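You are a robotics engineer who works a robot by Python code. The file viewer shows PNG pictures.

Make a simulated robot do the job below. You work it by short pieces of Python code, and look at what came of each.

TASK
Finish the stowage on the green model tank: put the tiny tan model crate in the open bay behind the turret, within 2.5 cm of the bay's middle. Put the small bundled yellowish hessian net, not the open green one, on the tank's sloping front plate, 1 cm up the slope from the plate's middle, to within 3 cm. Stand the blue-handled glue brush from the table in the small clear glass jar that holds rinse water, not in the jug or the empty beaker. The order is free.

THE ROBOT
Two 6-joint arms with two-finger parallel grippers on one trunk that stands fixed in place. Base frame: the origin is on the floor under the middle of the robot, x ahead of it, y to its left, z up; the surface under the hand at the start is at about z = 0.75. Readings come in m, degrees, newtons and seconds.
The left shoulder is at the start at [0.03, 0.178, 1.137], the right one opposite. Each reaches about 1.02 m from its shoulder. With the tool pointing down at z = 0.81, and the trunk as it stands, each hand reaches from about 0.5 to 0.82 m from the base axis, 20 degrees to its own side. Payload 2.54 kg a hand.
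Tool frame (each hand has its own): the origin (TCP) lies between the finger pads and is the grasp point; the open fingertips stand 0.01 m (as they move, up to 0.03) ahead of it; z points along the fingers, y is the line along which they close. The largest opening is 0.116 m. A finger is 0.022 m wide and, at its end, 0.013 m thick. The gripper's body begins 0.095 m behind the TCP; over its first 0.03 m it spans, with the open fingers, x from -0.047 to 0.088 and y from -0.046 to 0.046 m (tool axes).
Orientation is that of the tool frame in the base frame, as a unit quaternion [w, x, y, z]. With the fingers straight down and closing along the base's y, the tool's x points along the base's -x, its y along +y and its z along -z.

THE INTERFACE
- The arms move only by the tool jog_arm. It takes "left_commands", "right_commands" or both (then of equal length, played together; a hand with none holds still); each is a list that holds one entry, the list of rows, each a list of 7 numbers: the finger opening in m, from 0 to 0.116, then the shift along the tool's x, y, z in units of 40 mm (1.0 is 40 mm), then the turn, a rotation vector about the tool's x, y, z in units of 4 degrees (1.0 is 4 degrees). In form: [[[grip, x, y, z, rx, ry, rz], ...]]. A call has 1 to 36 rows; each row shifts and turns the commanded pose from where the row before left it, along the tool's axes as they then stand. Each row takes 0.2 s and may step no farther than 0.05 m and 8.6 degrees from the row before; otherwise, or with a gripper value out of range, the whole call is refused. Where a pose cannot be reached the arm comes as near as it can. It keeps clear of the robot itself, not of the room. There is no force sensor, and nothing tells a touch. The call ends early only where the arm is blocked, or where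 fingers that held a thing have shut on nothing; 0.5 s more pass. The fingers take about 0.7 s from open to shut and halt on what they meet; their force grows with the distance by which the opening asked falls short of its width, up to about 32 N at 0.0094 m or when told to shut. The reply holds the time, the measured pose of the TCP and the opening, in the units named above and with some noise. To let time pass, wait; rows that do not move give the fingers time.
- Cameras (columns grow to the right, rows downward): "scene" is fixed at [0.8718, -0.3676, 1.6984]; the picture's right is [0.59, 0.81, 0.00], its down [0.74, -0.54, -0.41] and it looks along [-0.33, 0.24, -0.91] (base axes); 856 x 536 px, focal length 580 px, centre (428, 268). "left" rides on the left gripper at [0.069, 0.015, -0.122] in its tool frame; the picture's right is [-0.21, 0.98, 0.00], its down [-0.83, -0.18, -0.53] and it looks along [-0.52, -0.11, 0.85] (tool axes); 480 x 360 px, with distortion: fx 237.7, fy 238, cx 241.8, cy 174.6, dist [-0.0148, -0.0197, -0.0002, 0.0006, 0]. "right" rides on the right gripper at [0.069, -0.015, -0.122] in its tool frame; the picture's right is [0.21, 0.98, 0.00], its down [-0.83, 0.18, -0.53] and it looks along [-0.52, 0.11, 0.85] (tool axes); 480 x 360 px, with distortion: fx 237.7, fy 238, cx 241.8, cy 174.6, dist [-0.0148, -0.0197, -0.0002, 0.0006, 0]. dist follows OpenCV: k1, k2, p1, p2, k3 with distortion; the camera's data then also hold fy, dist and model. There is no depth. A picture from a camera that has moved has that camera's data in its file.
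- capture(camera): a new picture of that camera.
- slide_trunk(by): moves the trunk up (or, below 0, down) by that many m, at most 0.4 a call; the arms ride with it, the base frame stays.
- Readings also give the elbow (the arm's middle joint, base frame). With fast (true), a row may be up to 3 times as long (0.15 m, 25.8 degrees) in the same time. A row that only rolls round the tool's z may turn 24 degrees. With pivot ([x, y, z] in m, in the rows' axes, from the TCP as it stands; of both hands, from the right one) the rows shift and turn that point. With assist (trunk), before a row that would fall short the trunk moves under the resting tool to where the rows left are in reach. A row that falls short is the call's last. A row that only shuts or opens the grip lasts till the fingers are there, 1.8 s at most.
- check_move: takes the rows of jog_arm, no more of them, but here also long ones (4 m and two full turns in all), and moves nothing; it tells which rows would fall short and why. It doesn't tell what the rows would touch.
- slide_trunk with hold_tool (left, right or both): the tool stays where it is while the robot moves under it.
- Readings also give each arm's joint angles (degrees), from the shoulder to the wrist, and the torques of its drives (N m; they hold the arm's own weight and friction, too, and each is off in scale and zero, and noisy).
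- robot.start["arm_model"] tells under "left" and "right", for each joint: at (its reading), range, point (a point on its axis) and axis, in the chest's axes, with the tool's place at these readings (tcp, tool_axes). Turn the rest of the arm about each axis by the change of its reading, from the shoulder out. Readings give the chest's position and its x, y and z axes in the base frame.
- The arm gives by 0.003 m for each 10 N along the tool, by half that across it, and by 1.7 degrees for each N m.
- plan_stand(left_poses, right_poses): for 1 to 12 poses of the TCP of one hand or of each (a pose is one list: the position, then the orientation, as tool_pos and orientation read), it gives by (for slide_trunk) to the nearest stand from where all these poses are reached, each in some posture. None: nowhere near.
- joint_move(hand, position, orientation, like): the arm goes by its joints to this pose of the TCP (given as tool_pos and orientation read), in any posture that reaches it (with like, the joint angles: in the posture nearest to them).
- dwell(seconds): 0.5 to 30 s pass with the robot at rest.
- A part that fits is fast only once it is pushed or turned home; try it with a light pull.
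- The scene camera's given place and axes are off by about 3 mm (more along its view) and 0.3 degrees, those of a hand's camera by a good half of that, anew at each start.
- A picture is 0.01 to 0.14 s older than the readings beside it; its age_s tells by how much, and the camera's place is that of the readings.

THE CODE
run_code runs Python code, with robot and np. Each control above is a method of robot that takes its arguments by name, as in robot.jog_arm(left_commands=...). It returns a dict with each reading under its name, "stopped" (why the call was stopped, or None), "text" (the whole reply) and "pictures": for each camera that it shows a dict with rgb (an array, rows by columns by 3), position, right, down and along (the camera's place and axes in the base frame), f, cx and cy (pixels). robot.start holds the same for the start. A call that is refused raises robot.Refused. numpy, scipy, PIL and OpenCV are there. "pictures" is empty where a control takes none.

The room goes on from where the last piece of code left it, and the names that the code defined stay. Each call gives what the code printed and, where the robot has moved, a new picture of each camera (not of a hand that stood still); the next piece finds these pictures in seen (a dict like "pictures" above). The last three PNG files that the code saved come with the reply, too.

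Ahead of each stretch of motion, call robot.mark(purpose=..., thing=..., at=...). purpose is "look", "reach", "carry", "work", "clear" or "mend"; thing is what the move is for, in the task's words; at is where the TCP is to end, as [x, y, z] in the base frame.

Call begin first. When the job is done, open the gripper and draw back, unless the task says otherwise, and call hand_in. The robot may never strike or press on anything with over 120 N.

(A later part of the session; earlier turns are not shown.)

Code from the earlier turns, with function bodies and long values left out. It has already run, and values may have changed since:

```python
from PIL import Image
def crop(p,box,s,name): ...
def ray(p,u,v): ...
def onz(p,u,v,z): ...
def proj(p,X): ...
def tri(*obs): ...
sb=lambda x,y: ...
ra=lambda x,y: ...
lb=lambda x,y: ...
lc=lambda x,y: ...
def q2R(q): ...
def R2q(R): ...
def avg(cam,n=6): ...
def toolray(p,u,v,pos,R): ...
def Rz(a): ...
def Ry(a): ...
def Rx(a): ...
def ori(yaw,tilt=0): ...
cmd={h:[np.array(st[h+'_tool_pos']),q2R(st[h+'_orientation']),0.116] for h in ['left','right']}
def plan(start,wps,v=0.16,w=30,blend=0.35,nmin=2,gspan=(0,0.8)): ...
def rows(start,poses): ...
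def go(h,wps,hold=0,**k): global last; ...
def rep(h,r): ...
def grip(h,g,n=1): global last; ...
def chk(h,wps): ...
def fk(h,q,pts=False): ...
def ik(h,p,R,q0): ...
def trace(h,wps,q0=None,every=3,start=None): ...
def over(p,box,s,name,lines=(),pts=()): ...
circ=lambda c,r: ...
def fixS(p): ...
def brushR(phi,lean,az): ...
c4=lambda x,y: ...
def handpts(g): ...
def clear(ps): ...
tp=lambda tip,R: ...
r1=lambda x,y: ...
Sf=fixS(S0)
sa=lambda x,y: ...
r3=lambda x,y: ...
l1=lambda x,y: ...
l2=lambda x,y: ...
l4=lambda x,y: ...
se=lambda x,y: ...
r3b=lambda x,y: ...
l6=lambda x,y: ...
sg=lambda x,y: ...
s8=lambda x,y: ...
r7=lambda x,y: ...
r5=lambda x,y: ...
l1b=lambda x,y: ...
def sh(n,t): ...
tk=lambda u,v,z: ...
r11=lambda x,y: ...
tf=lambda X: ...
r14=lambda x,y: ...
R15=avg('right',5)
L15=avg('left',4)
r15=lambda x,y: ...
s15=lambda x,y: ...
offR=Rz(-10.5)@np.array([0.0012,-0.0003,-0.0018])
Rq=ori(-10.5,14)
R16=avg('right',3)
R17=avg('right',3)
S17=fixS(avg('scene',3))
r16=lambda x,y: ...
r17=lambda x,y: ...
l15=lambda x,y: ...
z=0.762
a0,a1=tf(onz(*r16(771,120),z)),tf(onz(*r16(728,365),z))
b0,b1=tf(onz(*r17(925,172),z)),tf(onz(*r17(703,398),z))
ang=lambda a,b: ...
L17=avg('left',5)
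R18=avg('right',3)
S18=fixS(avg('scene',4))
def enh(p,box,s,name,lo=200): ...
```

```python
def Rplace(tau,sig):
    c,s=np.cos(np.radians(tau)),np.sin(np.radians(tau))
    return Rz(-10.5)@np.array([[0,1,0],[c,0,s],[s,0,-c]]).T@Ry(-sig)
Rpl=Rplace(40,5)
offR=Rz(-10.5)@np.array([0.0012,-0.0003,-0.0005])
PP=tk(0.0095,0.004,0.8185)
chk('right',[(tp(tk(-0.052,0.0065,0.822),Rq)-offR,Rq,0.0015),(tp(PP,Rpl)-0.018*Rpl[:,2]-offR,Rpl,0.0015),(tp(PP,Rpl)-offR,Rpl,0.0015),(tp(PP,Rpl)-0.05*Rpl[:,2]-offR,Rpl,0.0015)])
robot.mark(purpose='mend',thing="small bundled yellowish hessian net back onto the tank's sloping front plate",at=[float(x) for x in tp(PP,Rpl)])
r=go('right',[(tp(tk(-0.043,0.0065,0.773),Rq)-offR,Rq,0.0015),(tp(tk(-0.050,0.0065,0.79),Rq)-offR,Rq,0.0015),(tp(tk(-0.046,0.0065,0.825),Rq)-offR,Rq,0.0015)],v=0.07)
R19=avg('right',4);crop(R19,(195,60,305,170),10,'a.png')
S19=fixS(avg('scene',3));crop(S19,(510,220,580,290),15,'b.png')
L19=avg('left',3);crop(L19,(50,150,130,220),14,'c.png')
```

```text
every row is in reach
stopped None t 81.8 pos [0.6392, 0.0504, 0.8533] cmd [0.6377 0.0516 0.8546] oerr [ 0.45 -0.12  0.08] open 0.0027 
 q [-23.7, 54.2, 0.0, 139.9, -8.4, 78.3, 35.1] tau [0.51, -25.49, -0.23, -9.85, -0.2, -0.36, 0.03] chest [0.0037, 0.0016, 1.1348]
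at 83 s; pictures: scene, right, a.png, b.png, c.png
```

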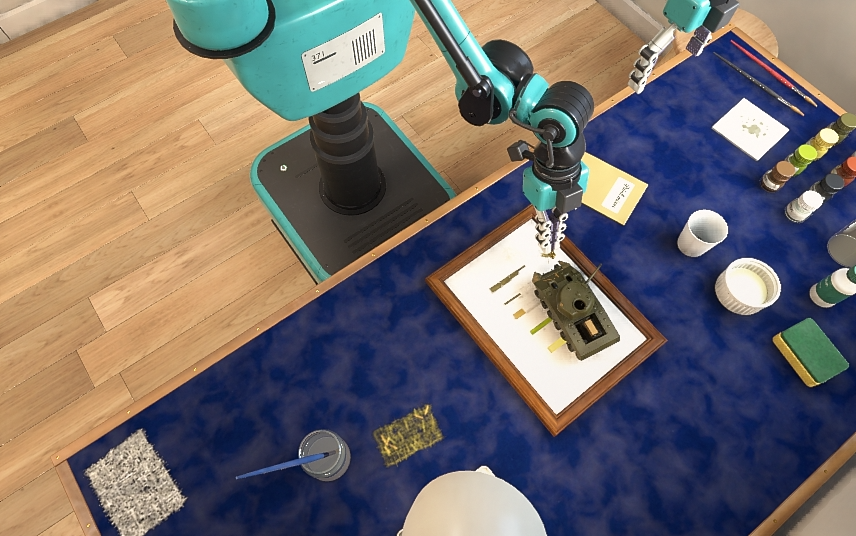

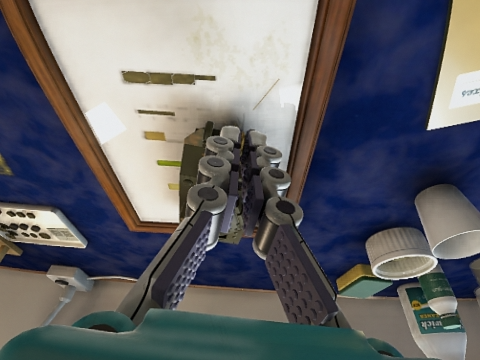

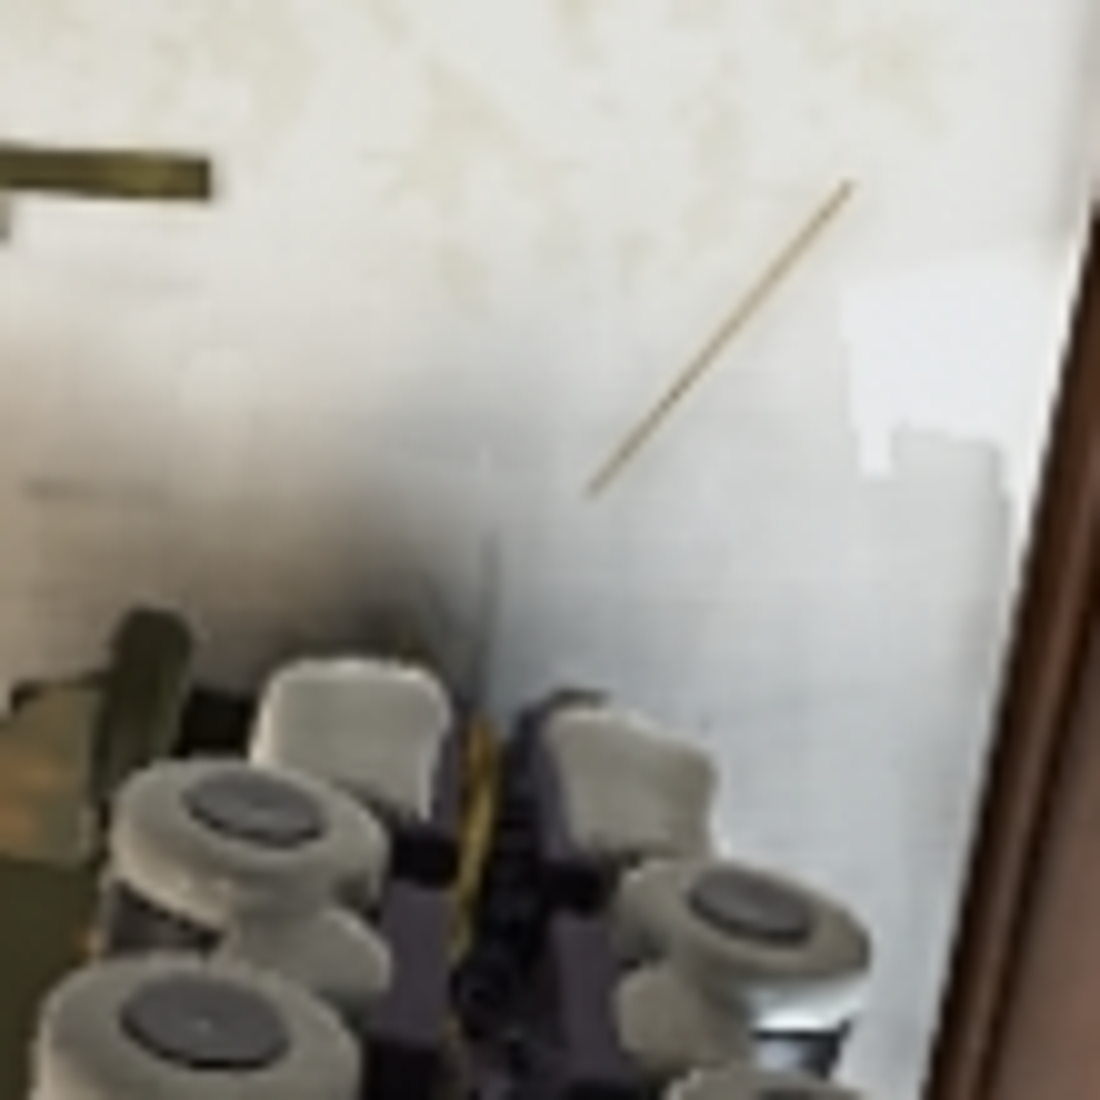

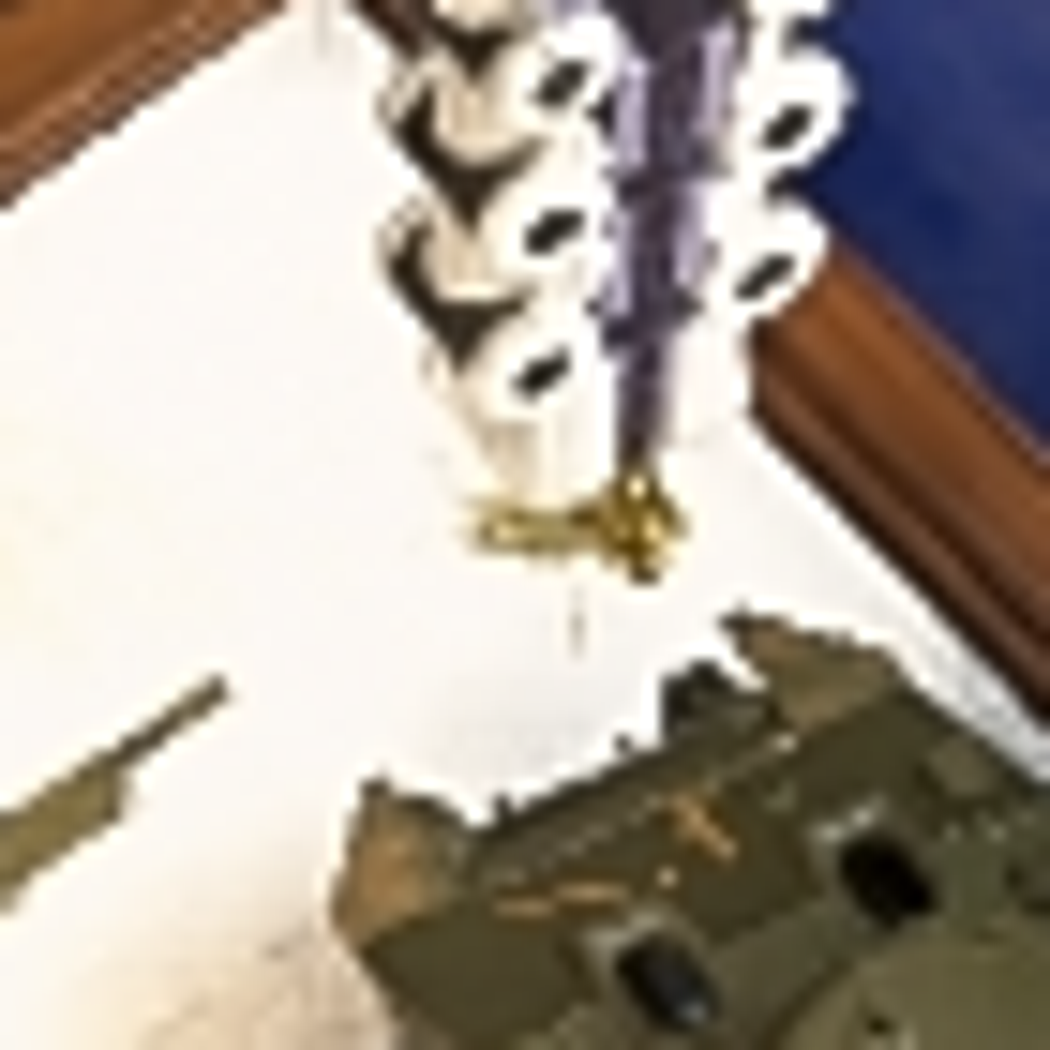

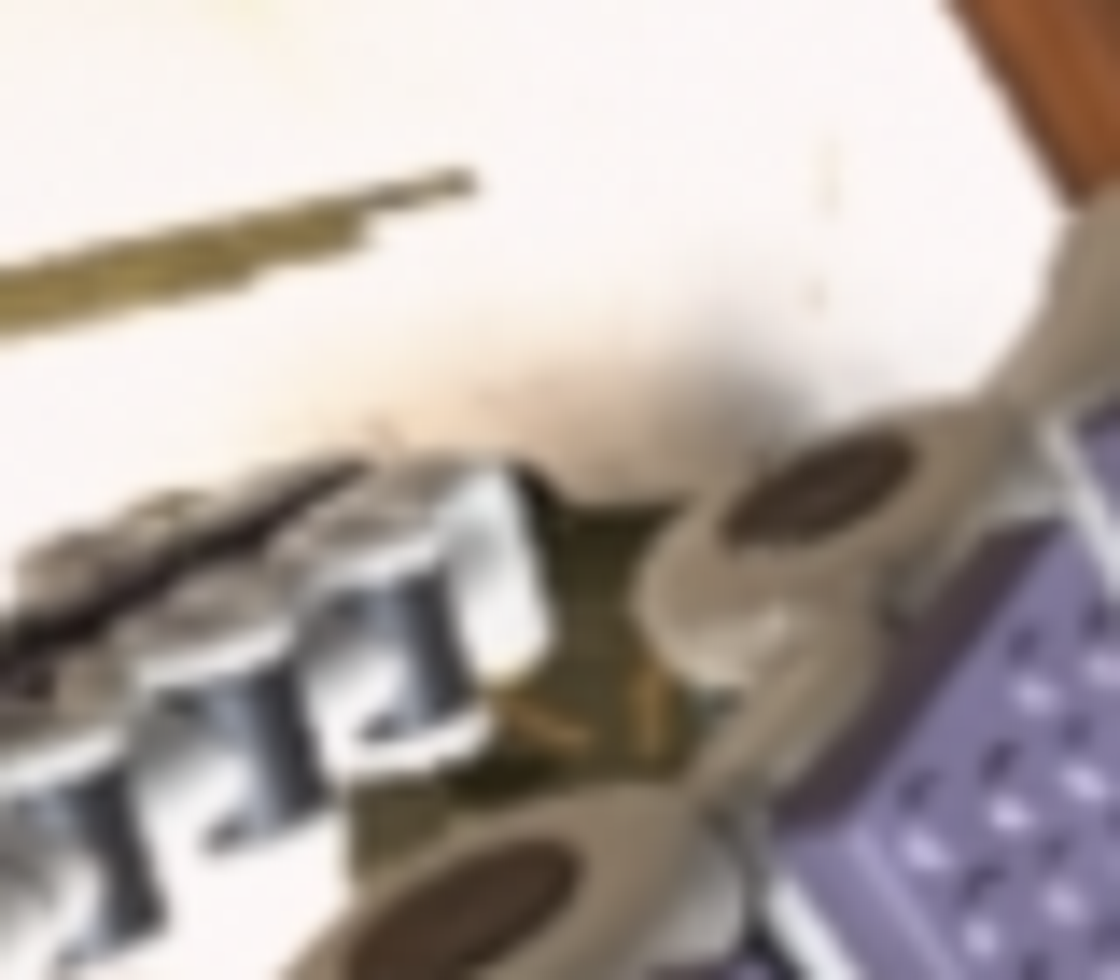

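```python
r19=lambda x,y:(R19,195+x/10,60+y/10)
b0,b1=tf(onz(*r19(853,182),0.7615)),tf(onz(*r19(588,497),0.7615));print(b0,b1,ang(b0,b1),np.linalg.norm(b1-b0))
print('front end z',tf(tri(r19(853,182),r17(925,172))[0]))
r=go('right',[(tp(PP,Rpl)-0.018*Rpl[:,2]-offR,Rpl,0.0015)],v=0.07,w=38)
R20=avg('right',4);crop(R20,(160,60,320,200),7,'a.png');print(tf(R20['position']-Rpl@[0.069,-0.015,-0.152]),tf(np.array(r['right_tool_pos'])+0.03*Rpl[:,2]),tf(PP-0.018*Rpl[:,2]))
S20=fixS(avg('scene',3));crop(S20,(520,240,590,310),15,'b.png')
L20=avg('left',3);crop(L20,(50,150,130,220),14,'c.png')
```

```text
[-0.071   0.0291  0.7615] [-0.0377  0.0151  0.7615] -22.802878953530282 0.0361232612038282
front end z [-0.072   0.0284  0.7642]
stopped None t 89.1 pos [0.6714, 0.0498, 0.8551] cmd [0.6695 0.0474 0.8556] oerr [-0.35 -0.51 -0.19] open 0.0027 
 q [-29.6, 57.4, 0.0, 150.1, -32.7, 64.3, 139.8] tau [0.05, -24.17, 0.33, -8.31, -0.92, -0.51, 0.13] chest [0.0037, 0.0019, 1.1348]
[-0.0016  0.0086  0.8311] [-0.0018  0.0085  0.8322] [-0.002   0.0056  0.8322]
at 90 s; pictures: scene, right, a.png, b.png, c.png
```

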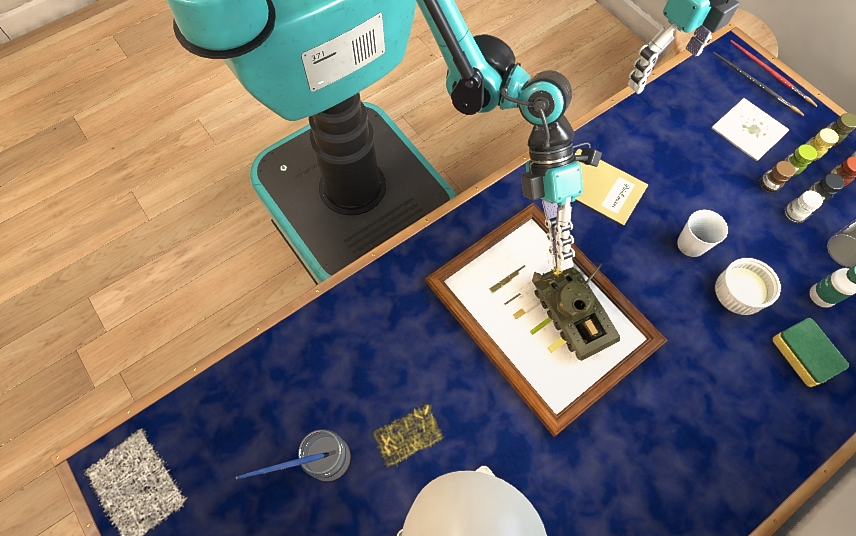

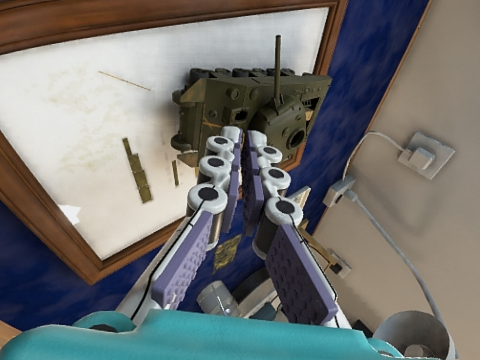

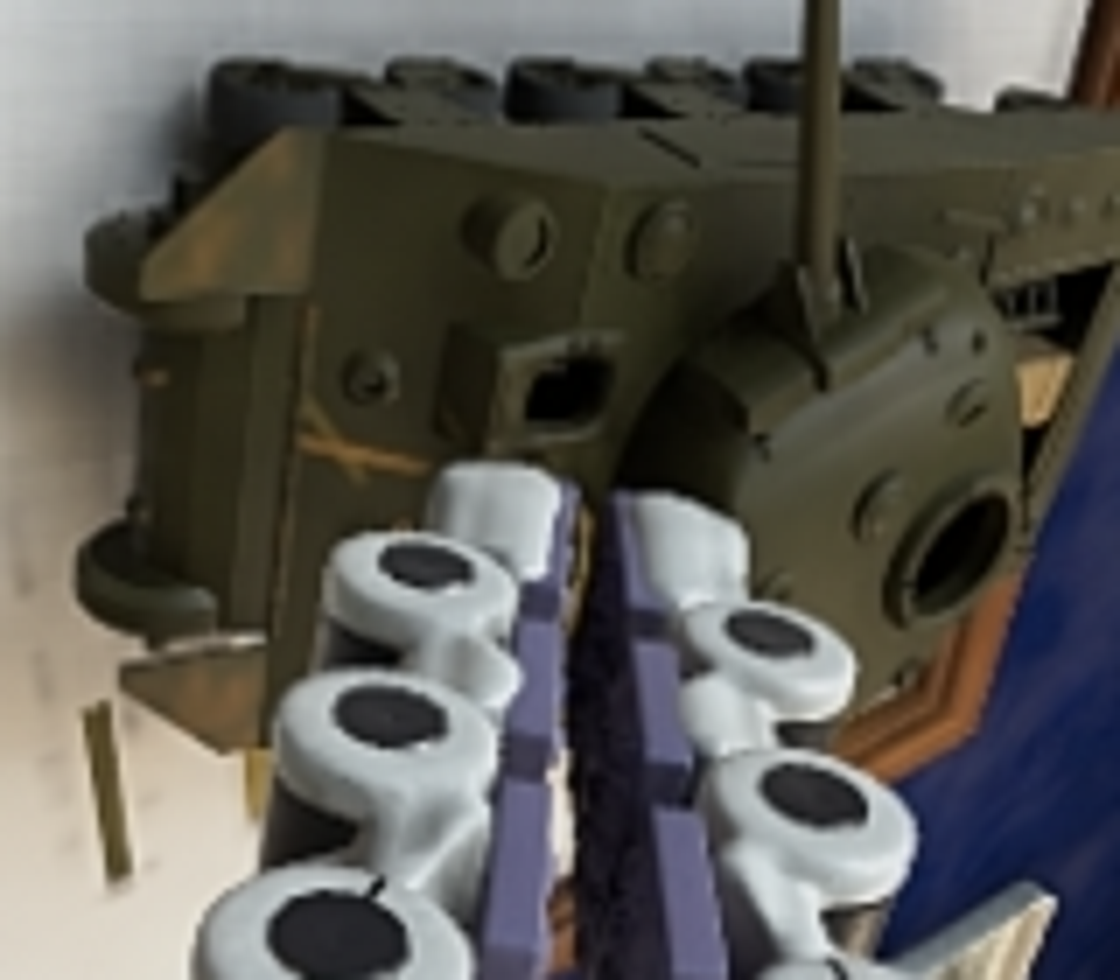

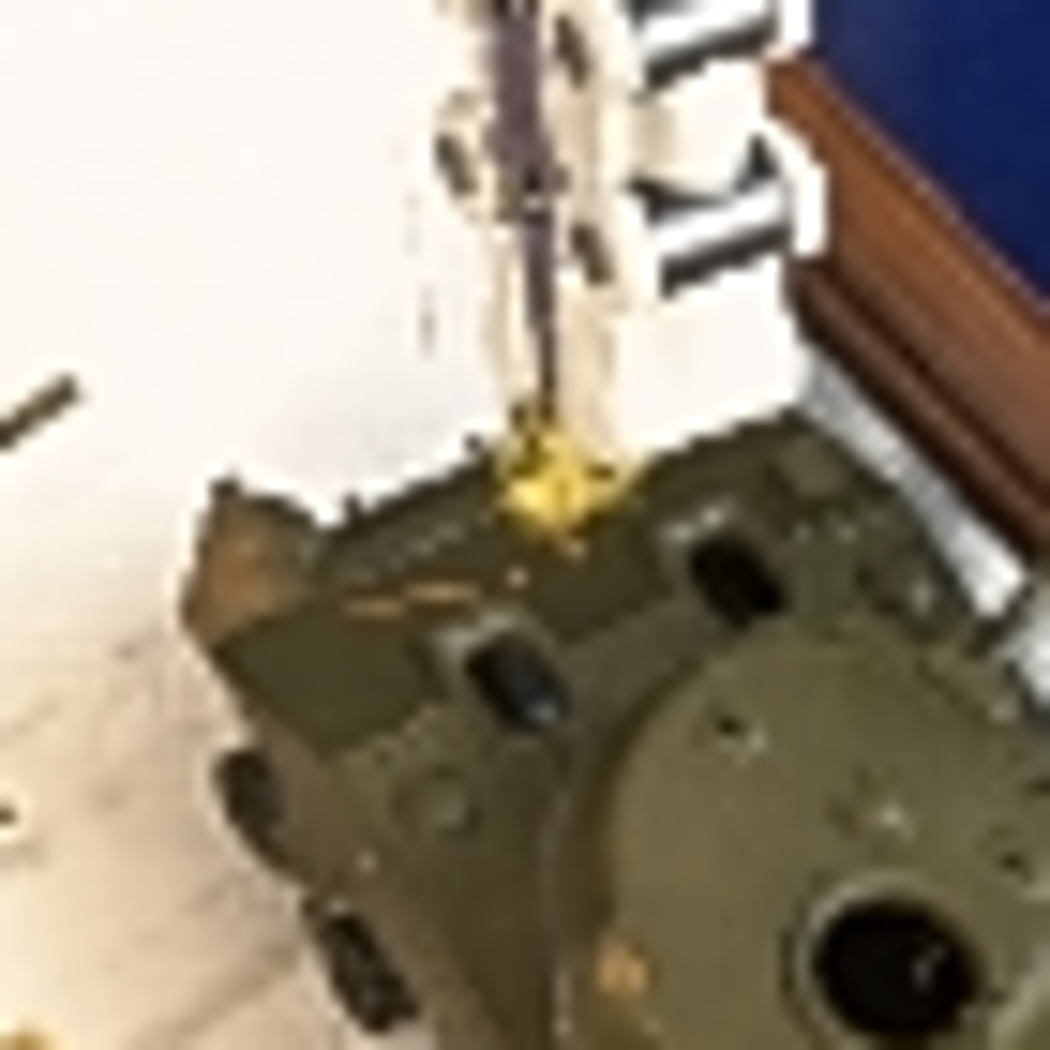

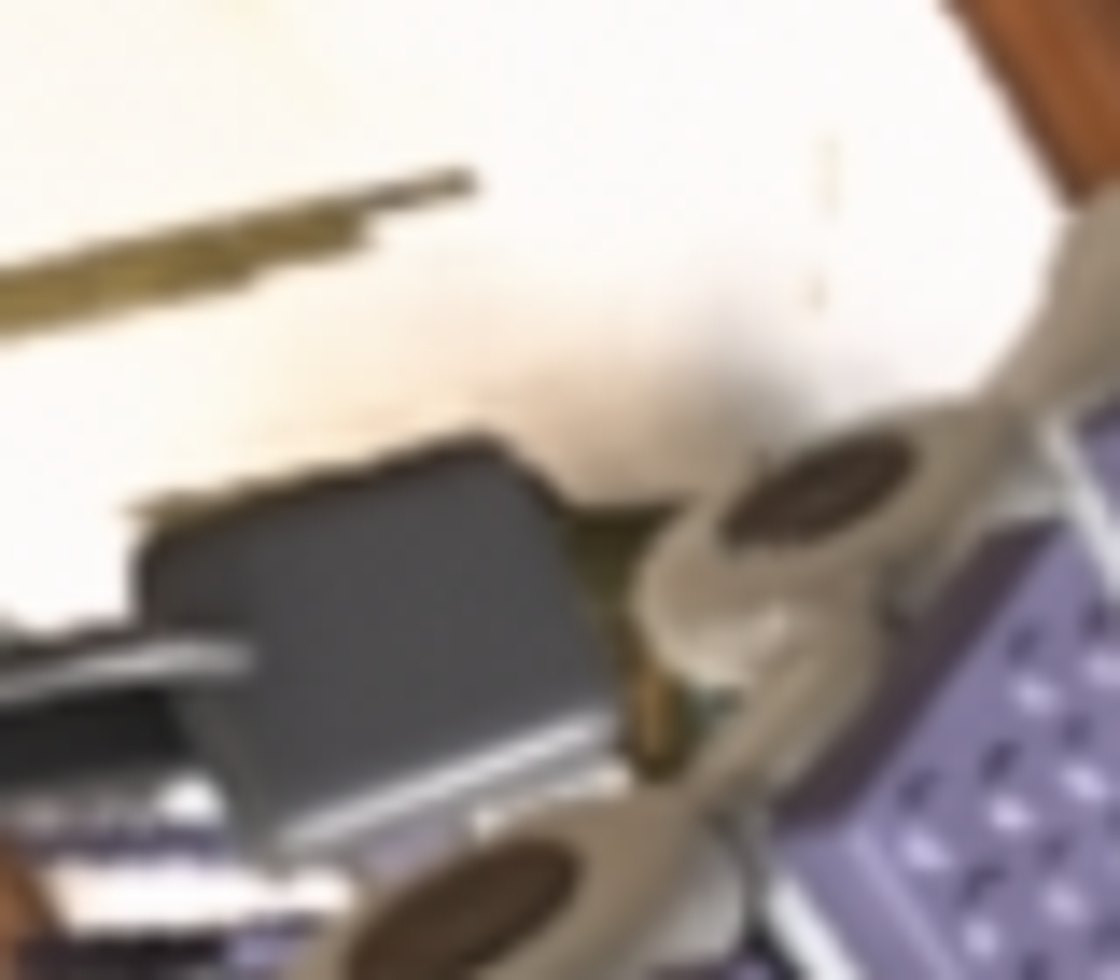

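```python
r20=lambda x,y:(R20,160+x/7,60+y/7)
for n,a,b,c in [('hoodLo',r20(497,348),sg(750,340),r11(578,381)),('hoodLi',r20(487,437),sg(665,378),r11(498,365)),('topL',r20(606,186),sg(905,335),l6(582,365)),('botL',r20(326,130),sg(785,215),r11(712,266)),('mk2b',r20(431,467),sg(590,397),r11(481,318)),('lug',r20(763,445),l4(462,58),l6(483,527)),('mantlet',r20(745,410),l4(472,22),l6(488,508))]:
    print(n,tf(tri(a,b)[0]),tri(a,b)[1],tf(tri(a,c)[0]),tri(a,c)[1])
crop(R20,(85,55,165,105),13,'a.png')
```

```text
hoodLo [0.0029 0.0212 0.8087] [0.0007, 0.0007] [0.0045 0.0212 0.8088] [0.0009, 0.0009]
hoodLi [0.0032 0.0109 0.8093] [0.0011, 0.0011] [0.0087 0.0085 0.8053] [0.0009, 0.0009]
topL [0.0106 0.0372 0.8099] [0.0024, 0.0024] [0.0103 0.0379 0.8111] [0.0018, 0.0018]
botL [-0.0119  0.0386  0.7944] [0.0009, 0.0009] [-0.0094  0.0383  0.7926] [0.0004, 0.0004]
mk2b [0.0003 0.0048 0.8042] [0.0012, 0.0012] [0.0036 0.0039 0.8017] [0.0002, 0.0002]
lug [0.027  0.016  0.8273] [0.0008, 0.0008] [0.0276 0.0153 0.8266] [0.0011, 0.0011]
mantlet [0.0245 0.0187 0.8252] [0.0016, 0.0016] [0.0261 0.0174 0.8236] [0.002, 0.002]
at 90 s; pictures: a.png
```

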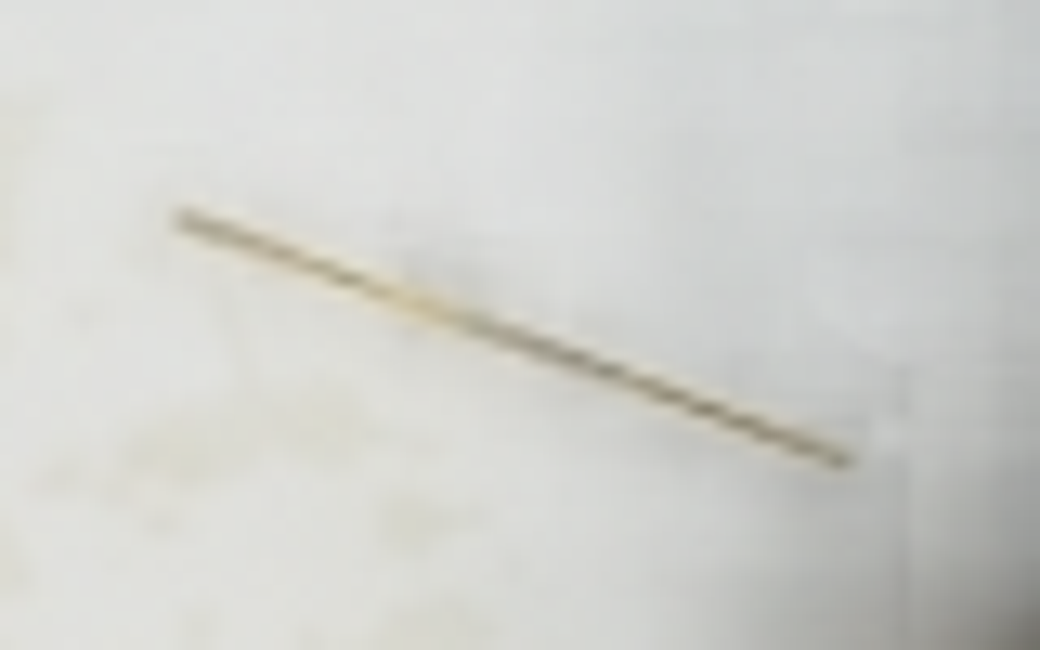

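```python
w=cmd['right'][0]+Rz(-10.5)@np.array([0.0124,-0.0036,-0.014])
r=go('right',[(w,Rpl,0.0015)],v=0.03)
R21=avg('right',2);print(tf(R21['position']-Rpl@[0.069,-0.015,-0.152]),tf(np.array(r['right_tool_pos'])+0.03*Rpl[:,2]))
S21=fixS(avg('scene',2));crop(S21,(520,240,590,310),15,'b.png');crop(R21,(160,60,320,200),7,'a.png')
```

```text
stopped None t 91.6 pos [0.683, 0.0419, 0.8403] cmd [0.681  0.0416 0.8416] oerr [-0.12 -0.42 -0.02] open 0.0027 
 q [-28.5, 59.9, 0.0, 150.4, -32.2, 63.7, 138.7] tau [1.18, -25.07, 0.1, -8.28, -0.69, -0.64, 0.06] chest [0.0036, 0.0018, 1.1348]
[0.0105 0.003  0.8168] [0.0111 0.0029 0.8174]
at 92 s; pictures: scene, right, b.png, a.png
```

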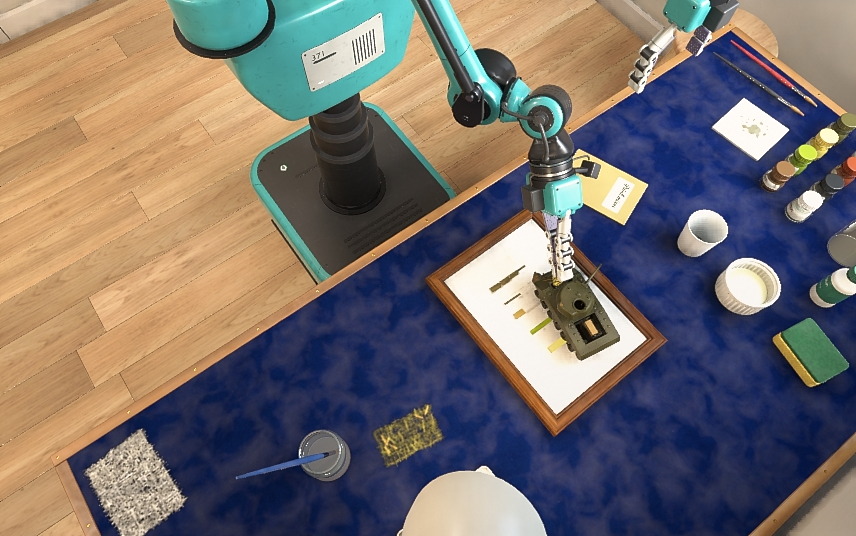

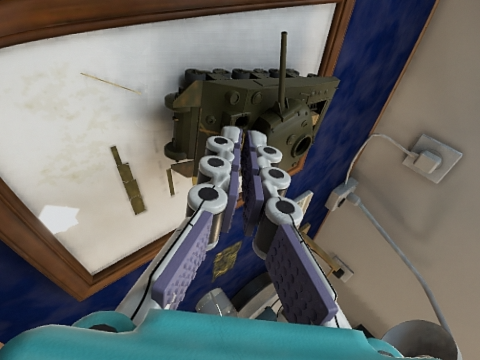

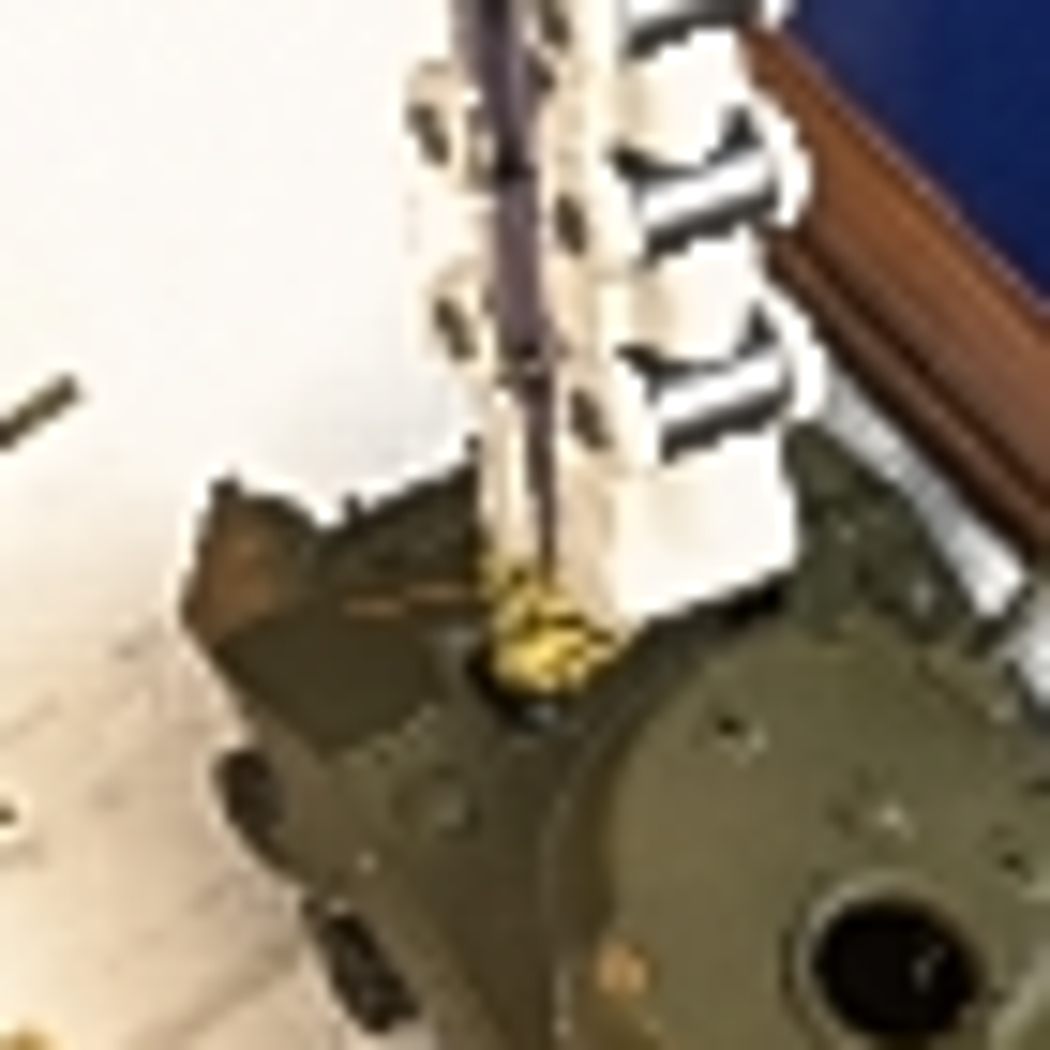

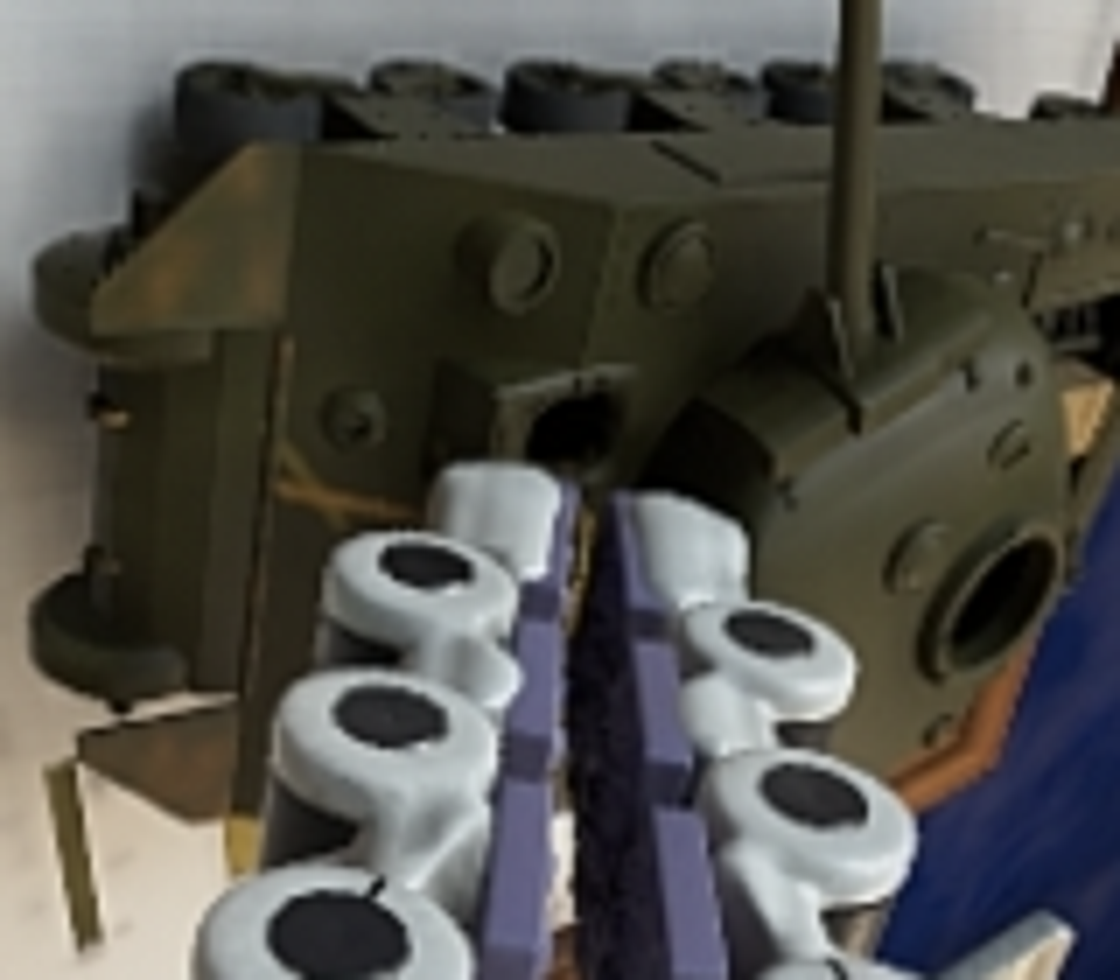

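```python
robot.mark(purpose='clear',thing="small bundled yellowish hessian net",at=[float(x) for x in cmd['right'][0]-0.04*Rpl[:,2]])
def ramp(gs):
    r=robot.jog_arm(right_commands=[[[g,0,0,0,0,0,0] for g in gs]]);cmd['right'][2]=gs[-1];rep('right',r);return r
r=ramp([0.006,0.012])
R22=avg('right',3);S22=fixS(avg('scene',3));crop(S22,(520,240,590,310),15,'b.png');crop(R22,(185,90,305,195),9,'a.png')
```

```text
stopped None t 92.6 pos [0.683, 0.0418, 0.8405] cmd [0.681  0.0416 0.8416] oerr [-0.09 -0.48 -0.12] open 0.0123 
 q [-28.4, 59.9, 0.0, 150.4, -32.2, 63.8, 138.6] tau [0.77, -24.5, 0.07, -8.49, -0.71, -0.56, 0.08] chest [0.0033, 0.0018, 1.1348]
at 93 s; pictures: scene, right, b.png, a.png
```

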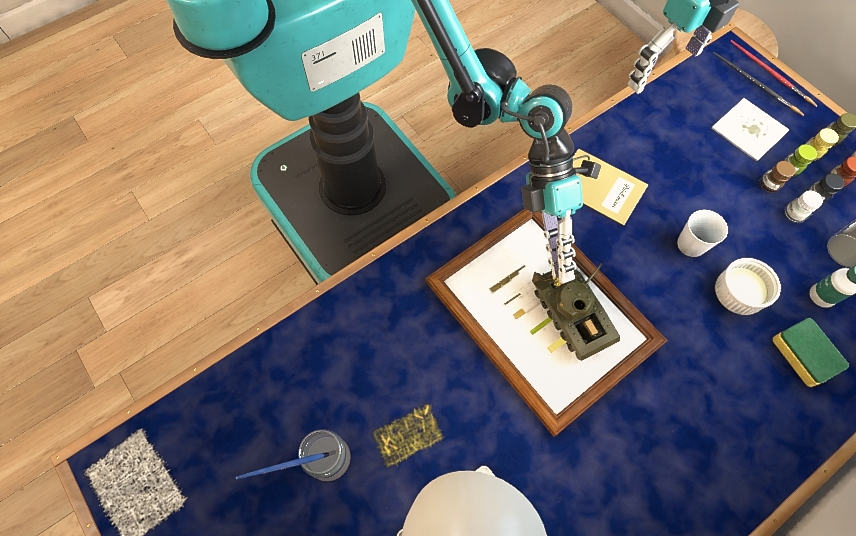

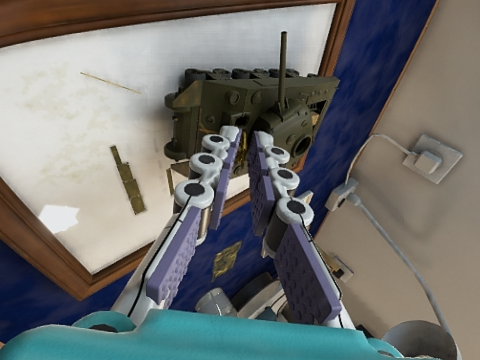

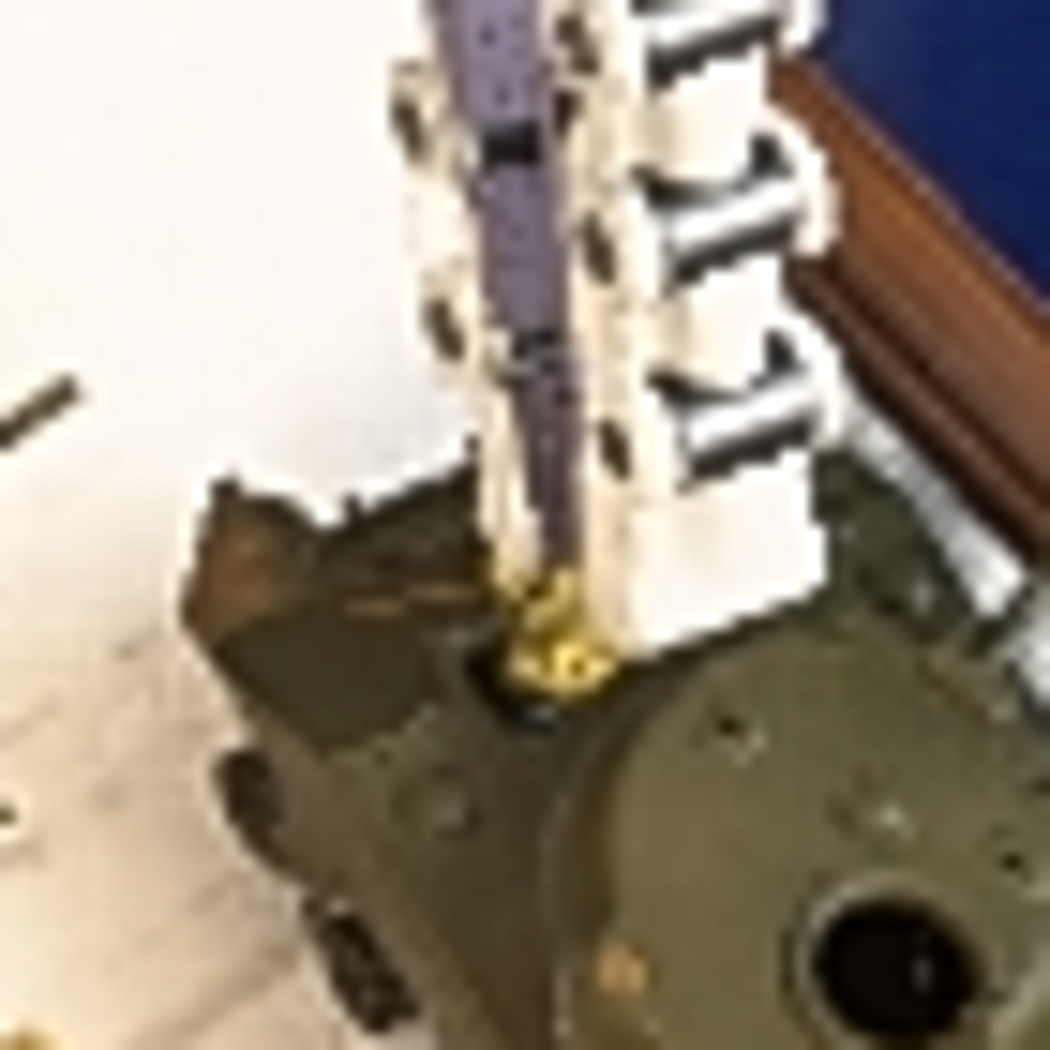

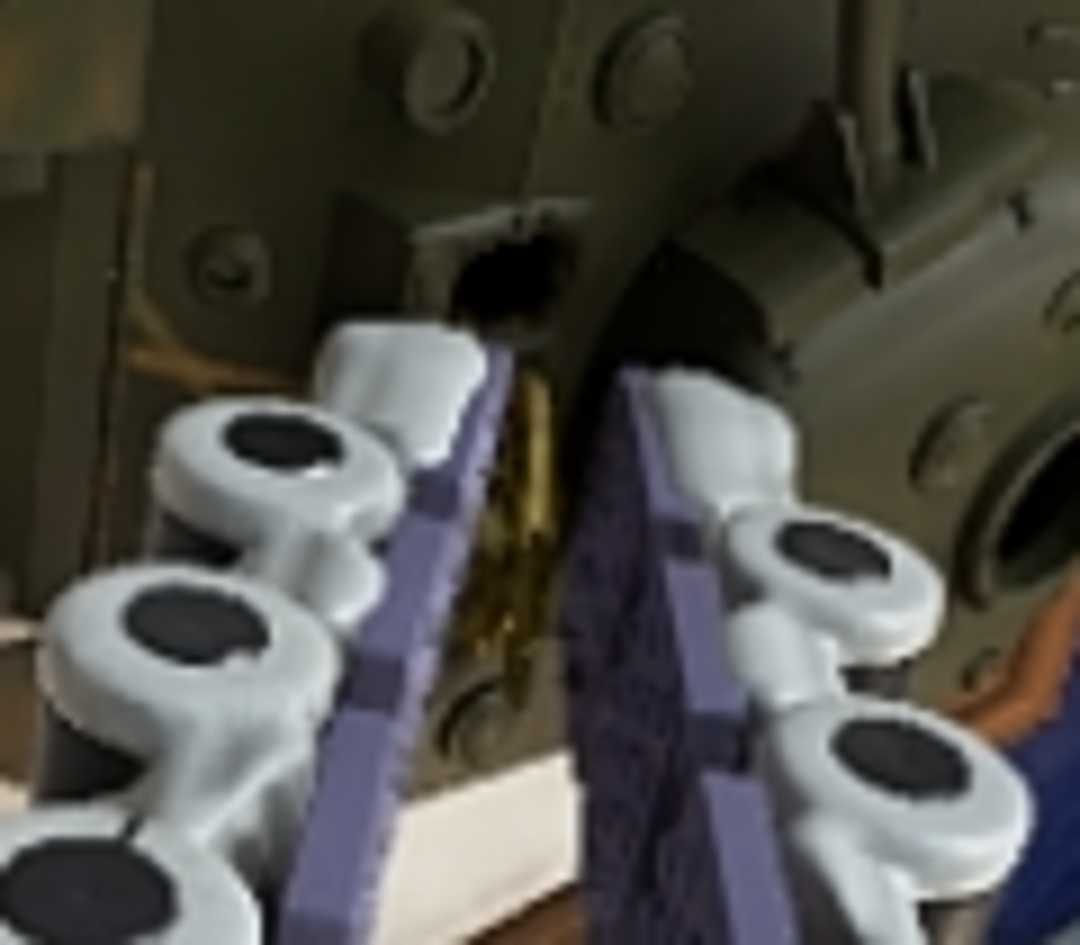

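```python
p0=cmd['right'][0]
r=go('right',[(p0+Rpl@[0,0.004,0],Rpl,0.012),(p0+Rpl@[0,0.004,-0.0035],Rpl,0.012)],v=0.012)
R23=avg('right',3);S23=fixS(avg('scene',3));crop(S23,(520,240,590,310),15,'b.png');crop(R23,(185,90,305,195),9,'a.png')
```

```text
stopped None t 94.0 pos [0.6844, 0.0414, 0.8451] cmd [0.6819 0.0418 0.8469] oerr [-0.09 -0.48 -0.12] open 0.0123 
 q [-28.3, 59.4, 0.0, 149.9, -32.1, 63.7, 138.5] tau [-0.36, -25.54, -0.48, -8.38, -0.89, -0.65, 0.07] chest [0.0037, 0.0017, 1.1348]
at 94 s; pictures: scene, right, b.png, a.png
```

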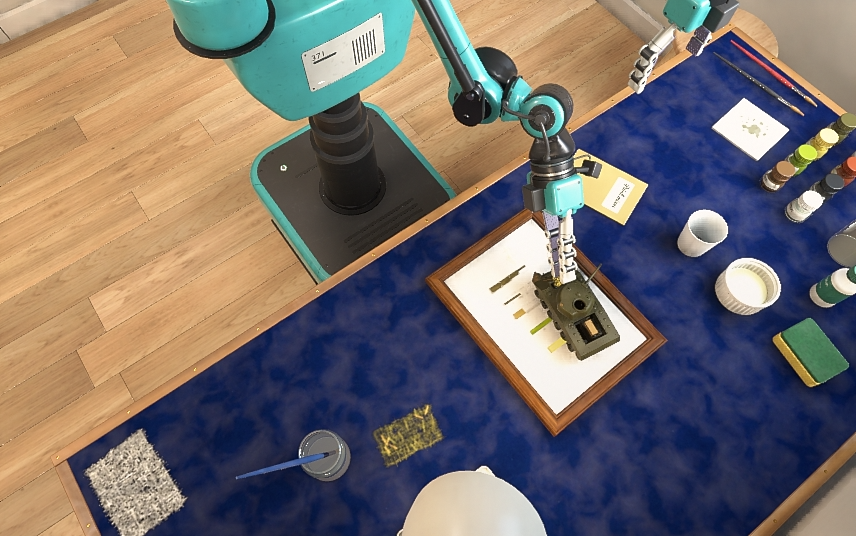

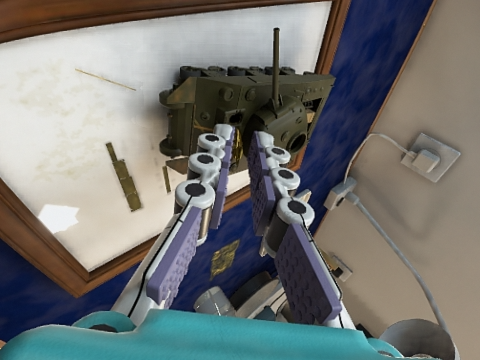

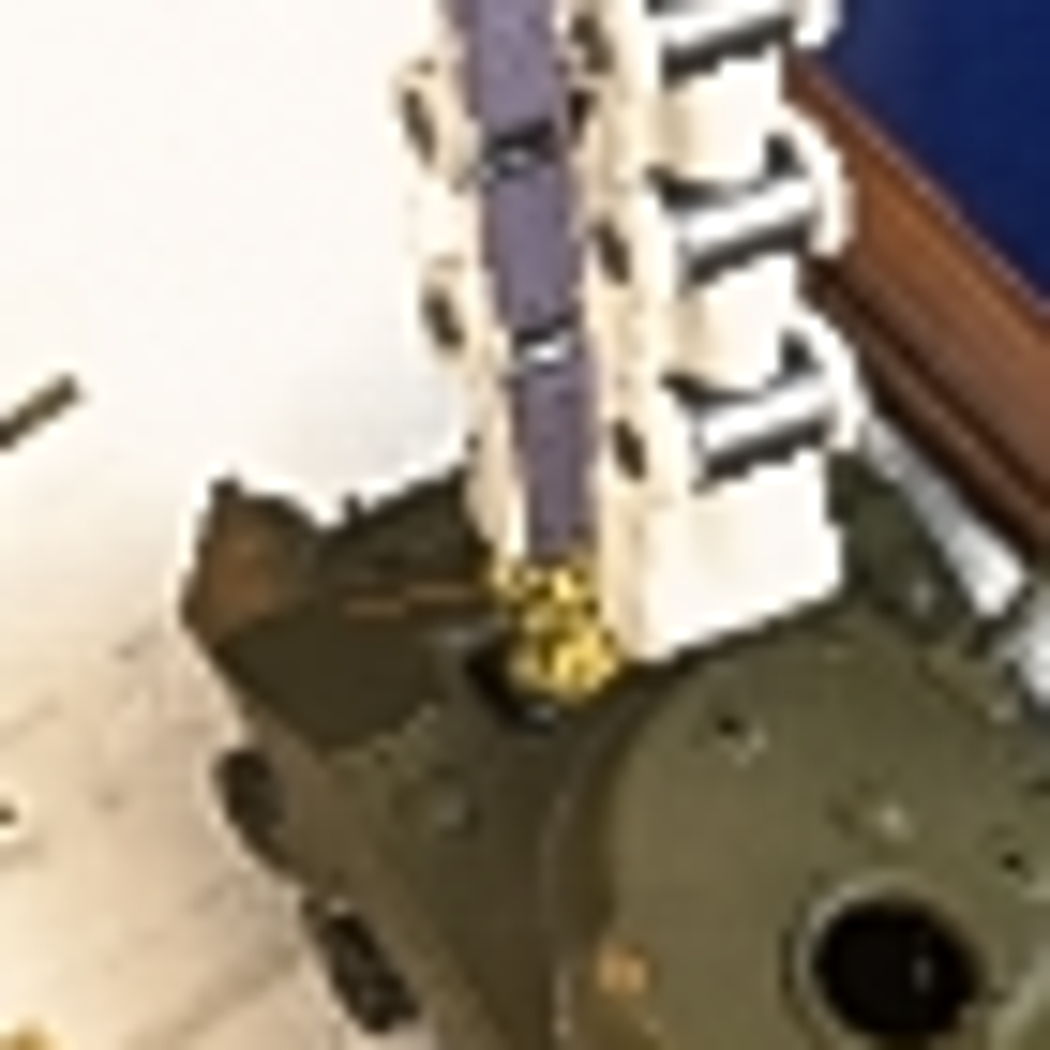

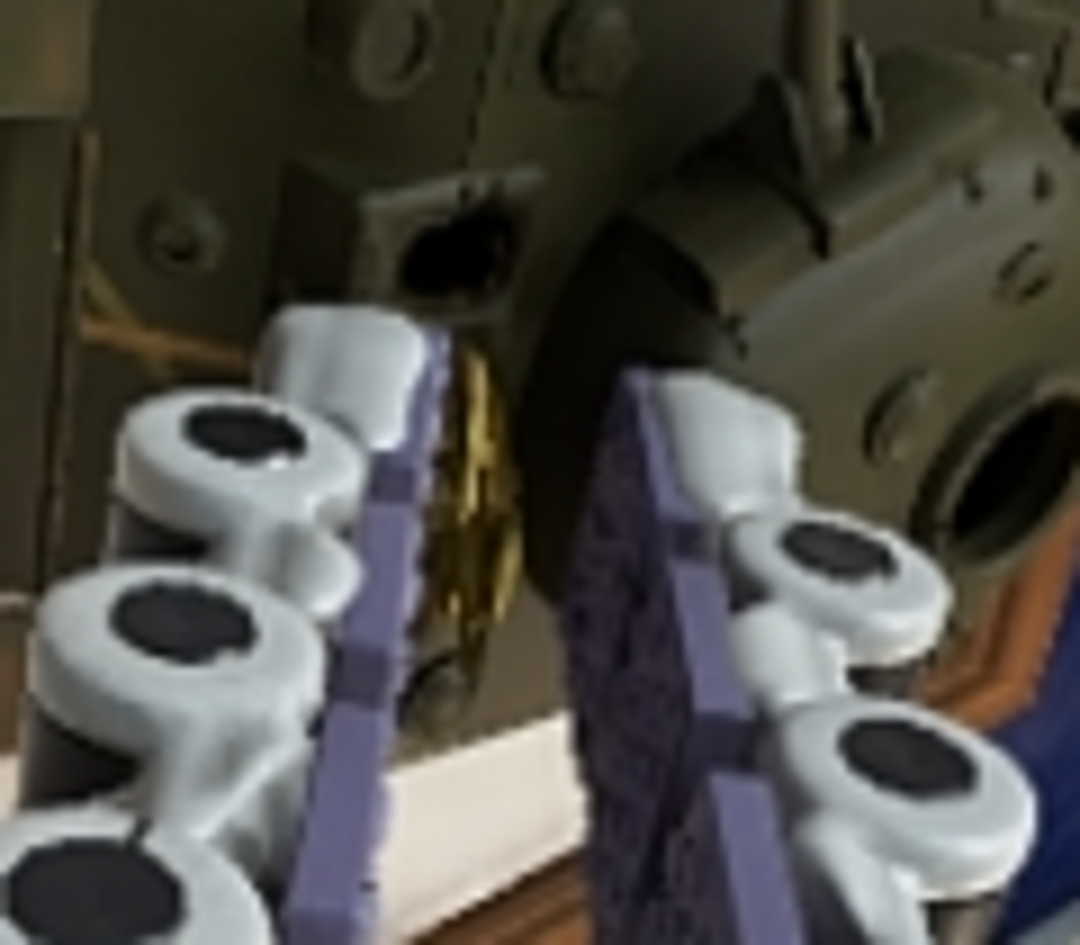

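```python
r=ramp([0.016,0.020,0.024,0.028])
R24=avg('right',3);S24=fixS(avg('scene',3));crop(S24,(520,240,590,310),15,'b.png');crop(R24,(185,90,305,195),9,'a.png')
```

```text
stopped None t 95.1 pos [0.6841, 0.0421, 0.8448] cmd [0.6819 0.0418 0.8469] oerr [-0.12 -0.42 -0.02] open 0.0277 
 q [-28.4, 59.3, 0.0, 149.8, -32.1, 63.6, 138.7] tau [0.07, -25.04, -0.19, -8.78, -0.89, -0.55, 0.02] chest [0.0037, 0.0018, 1.1348]
at 95 s; pictures: scene, right, b.png, a.png
```

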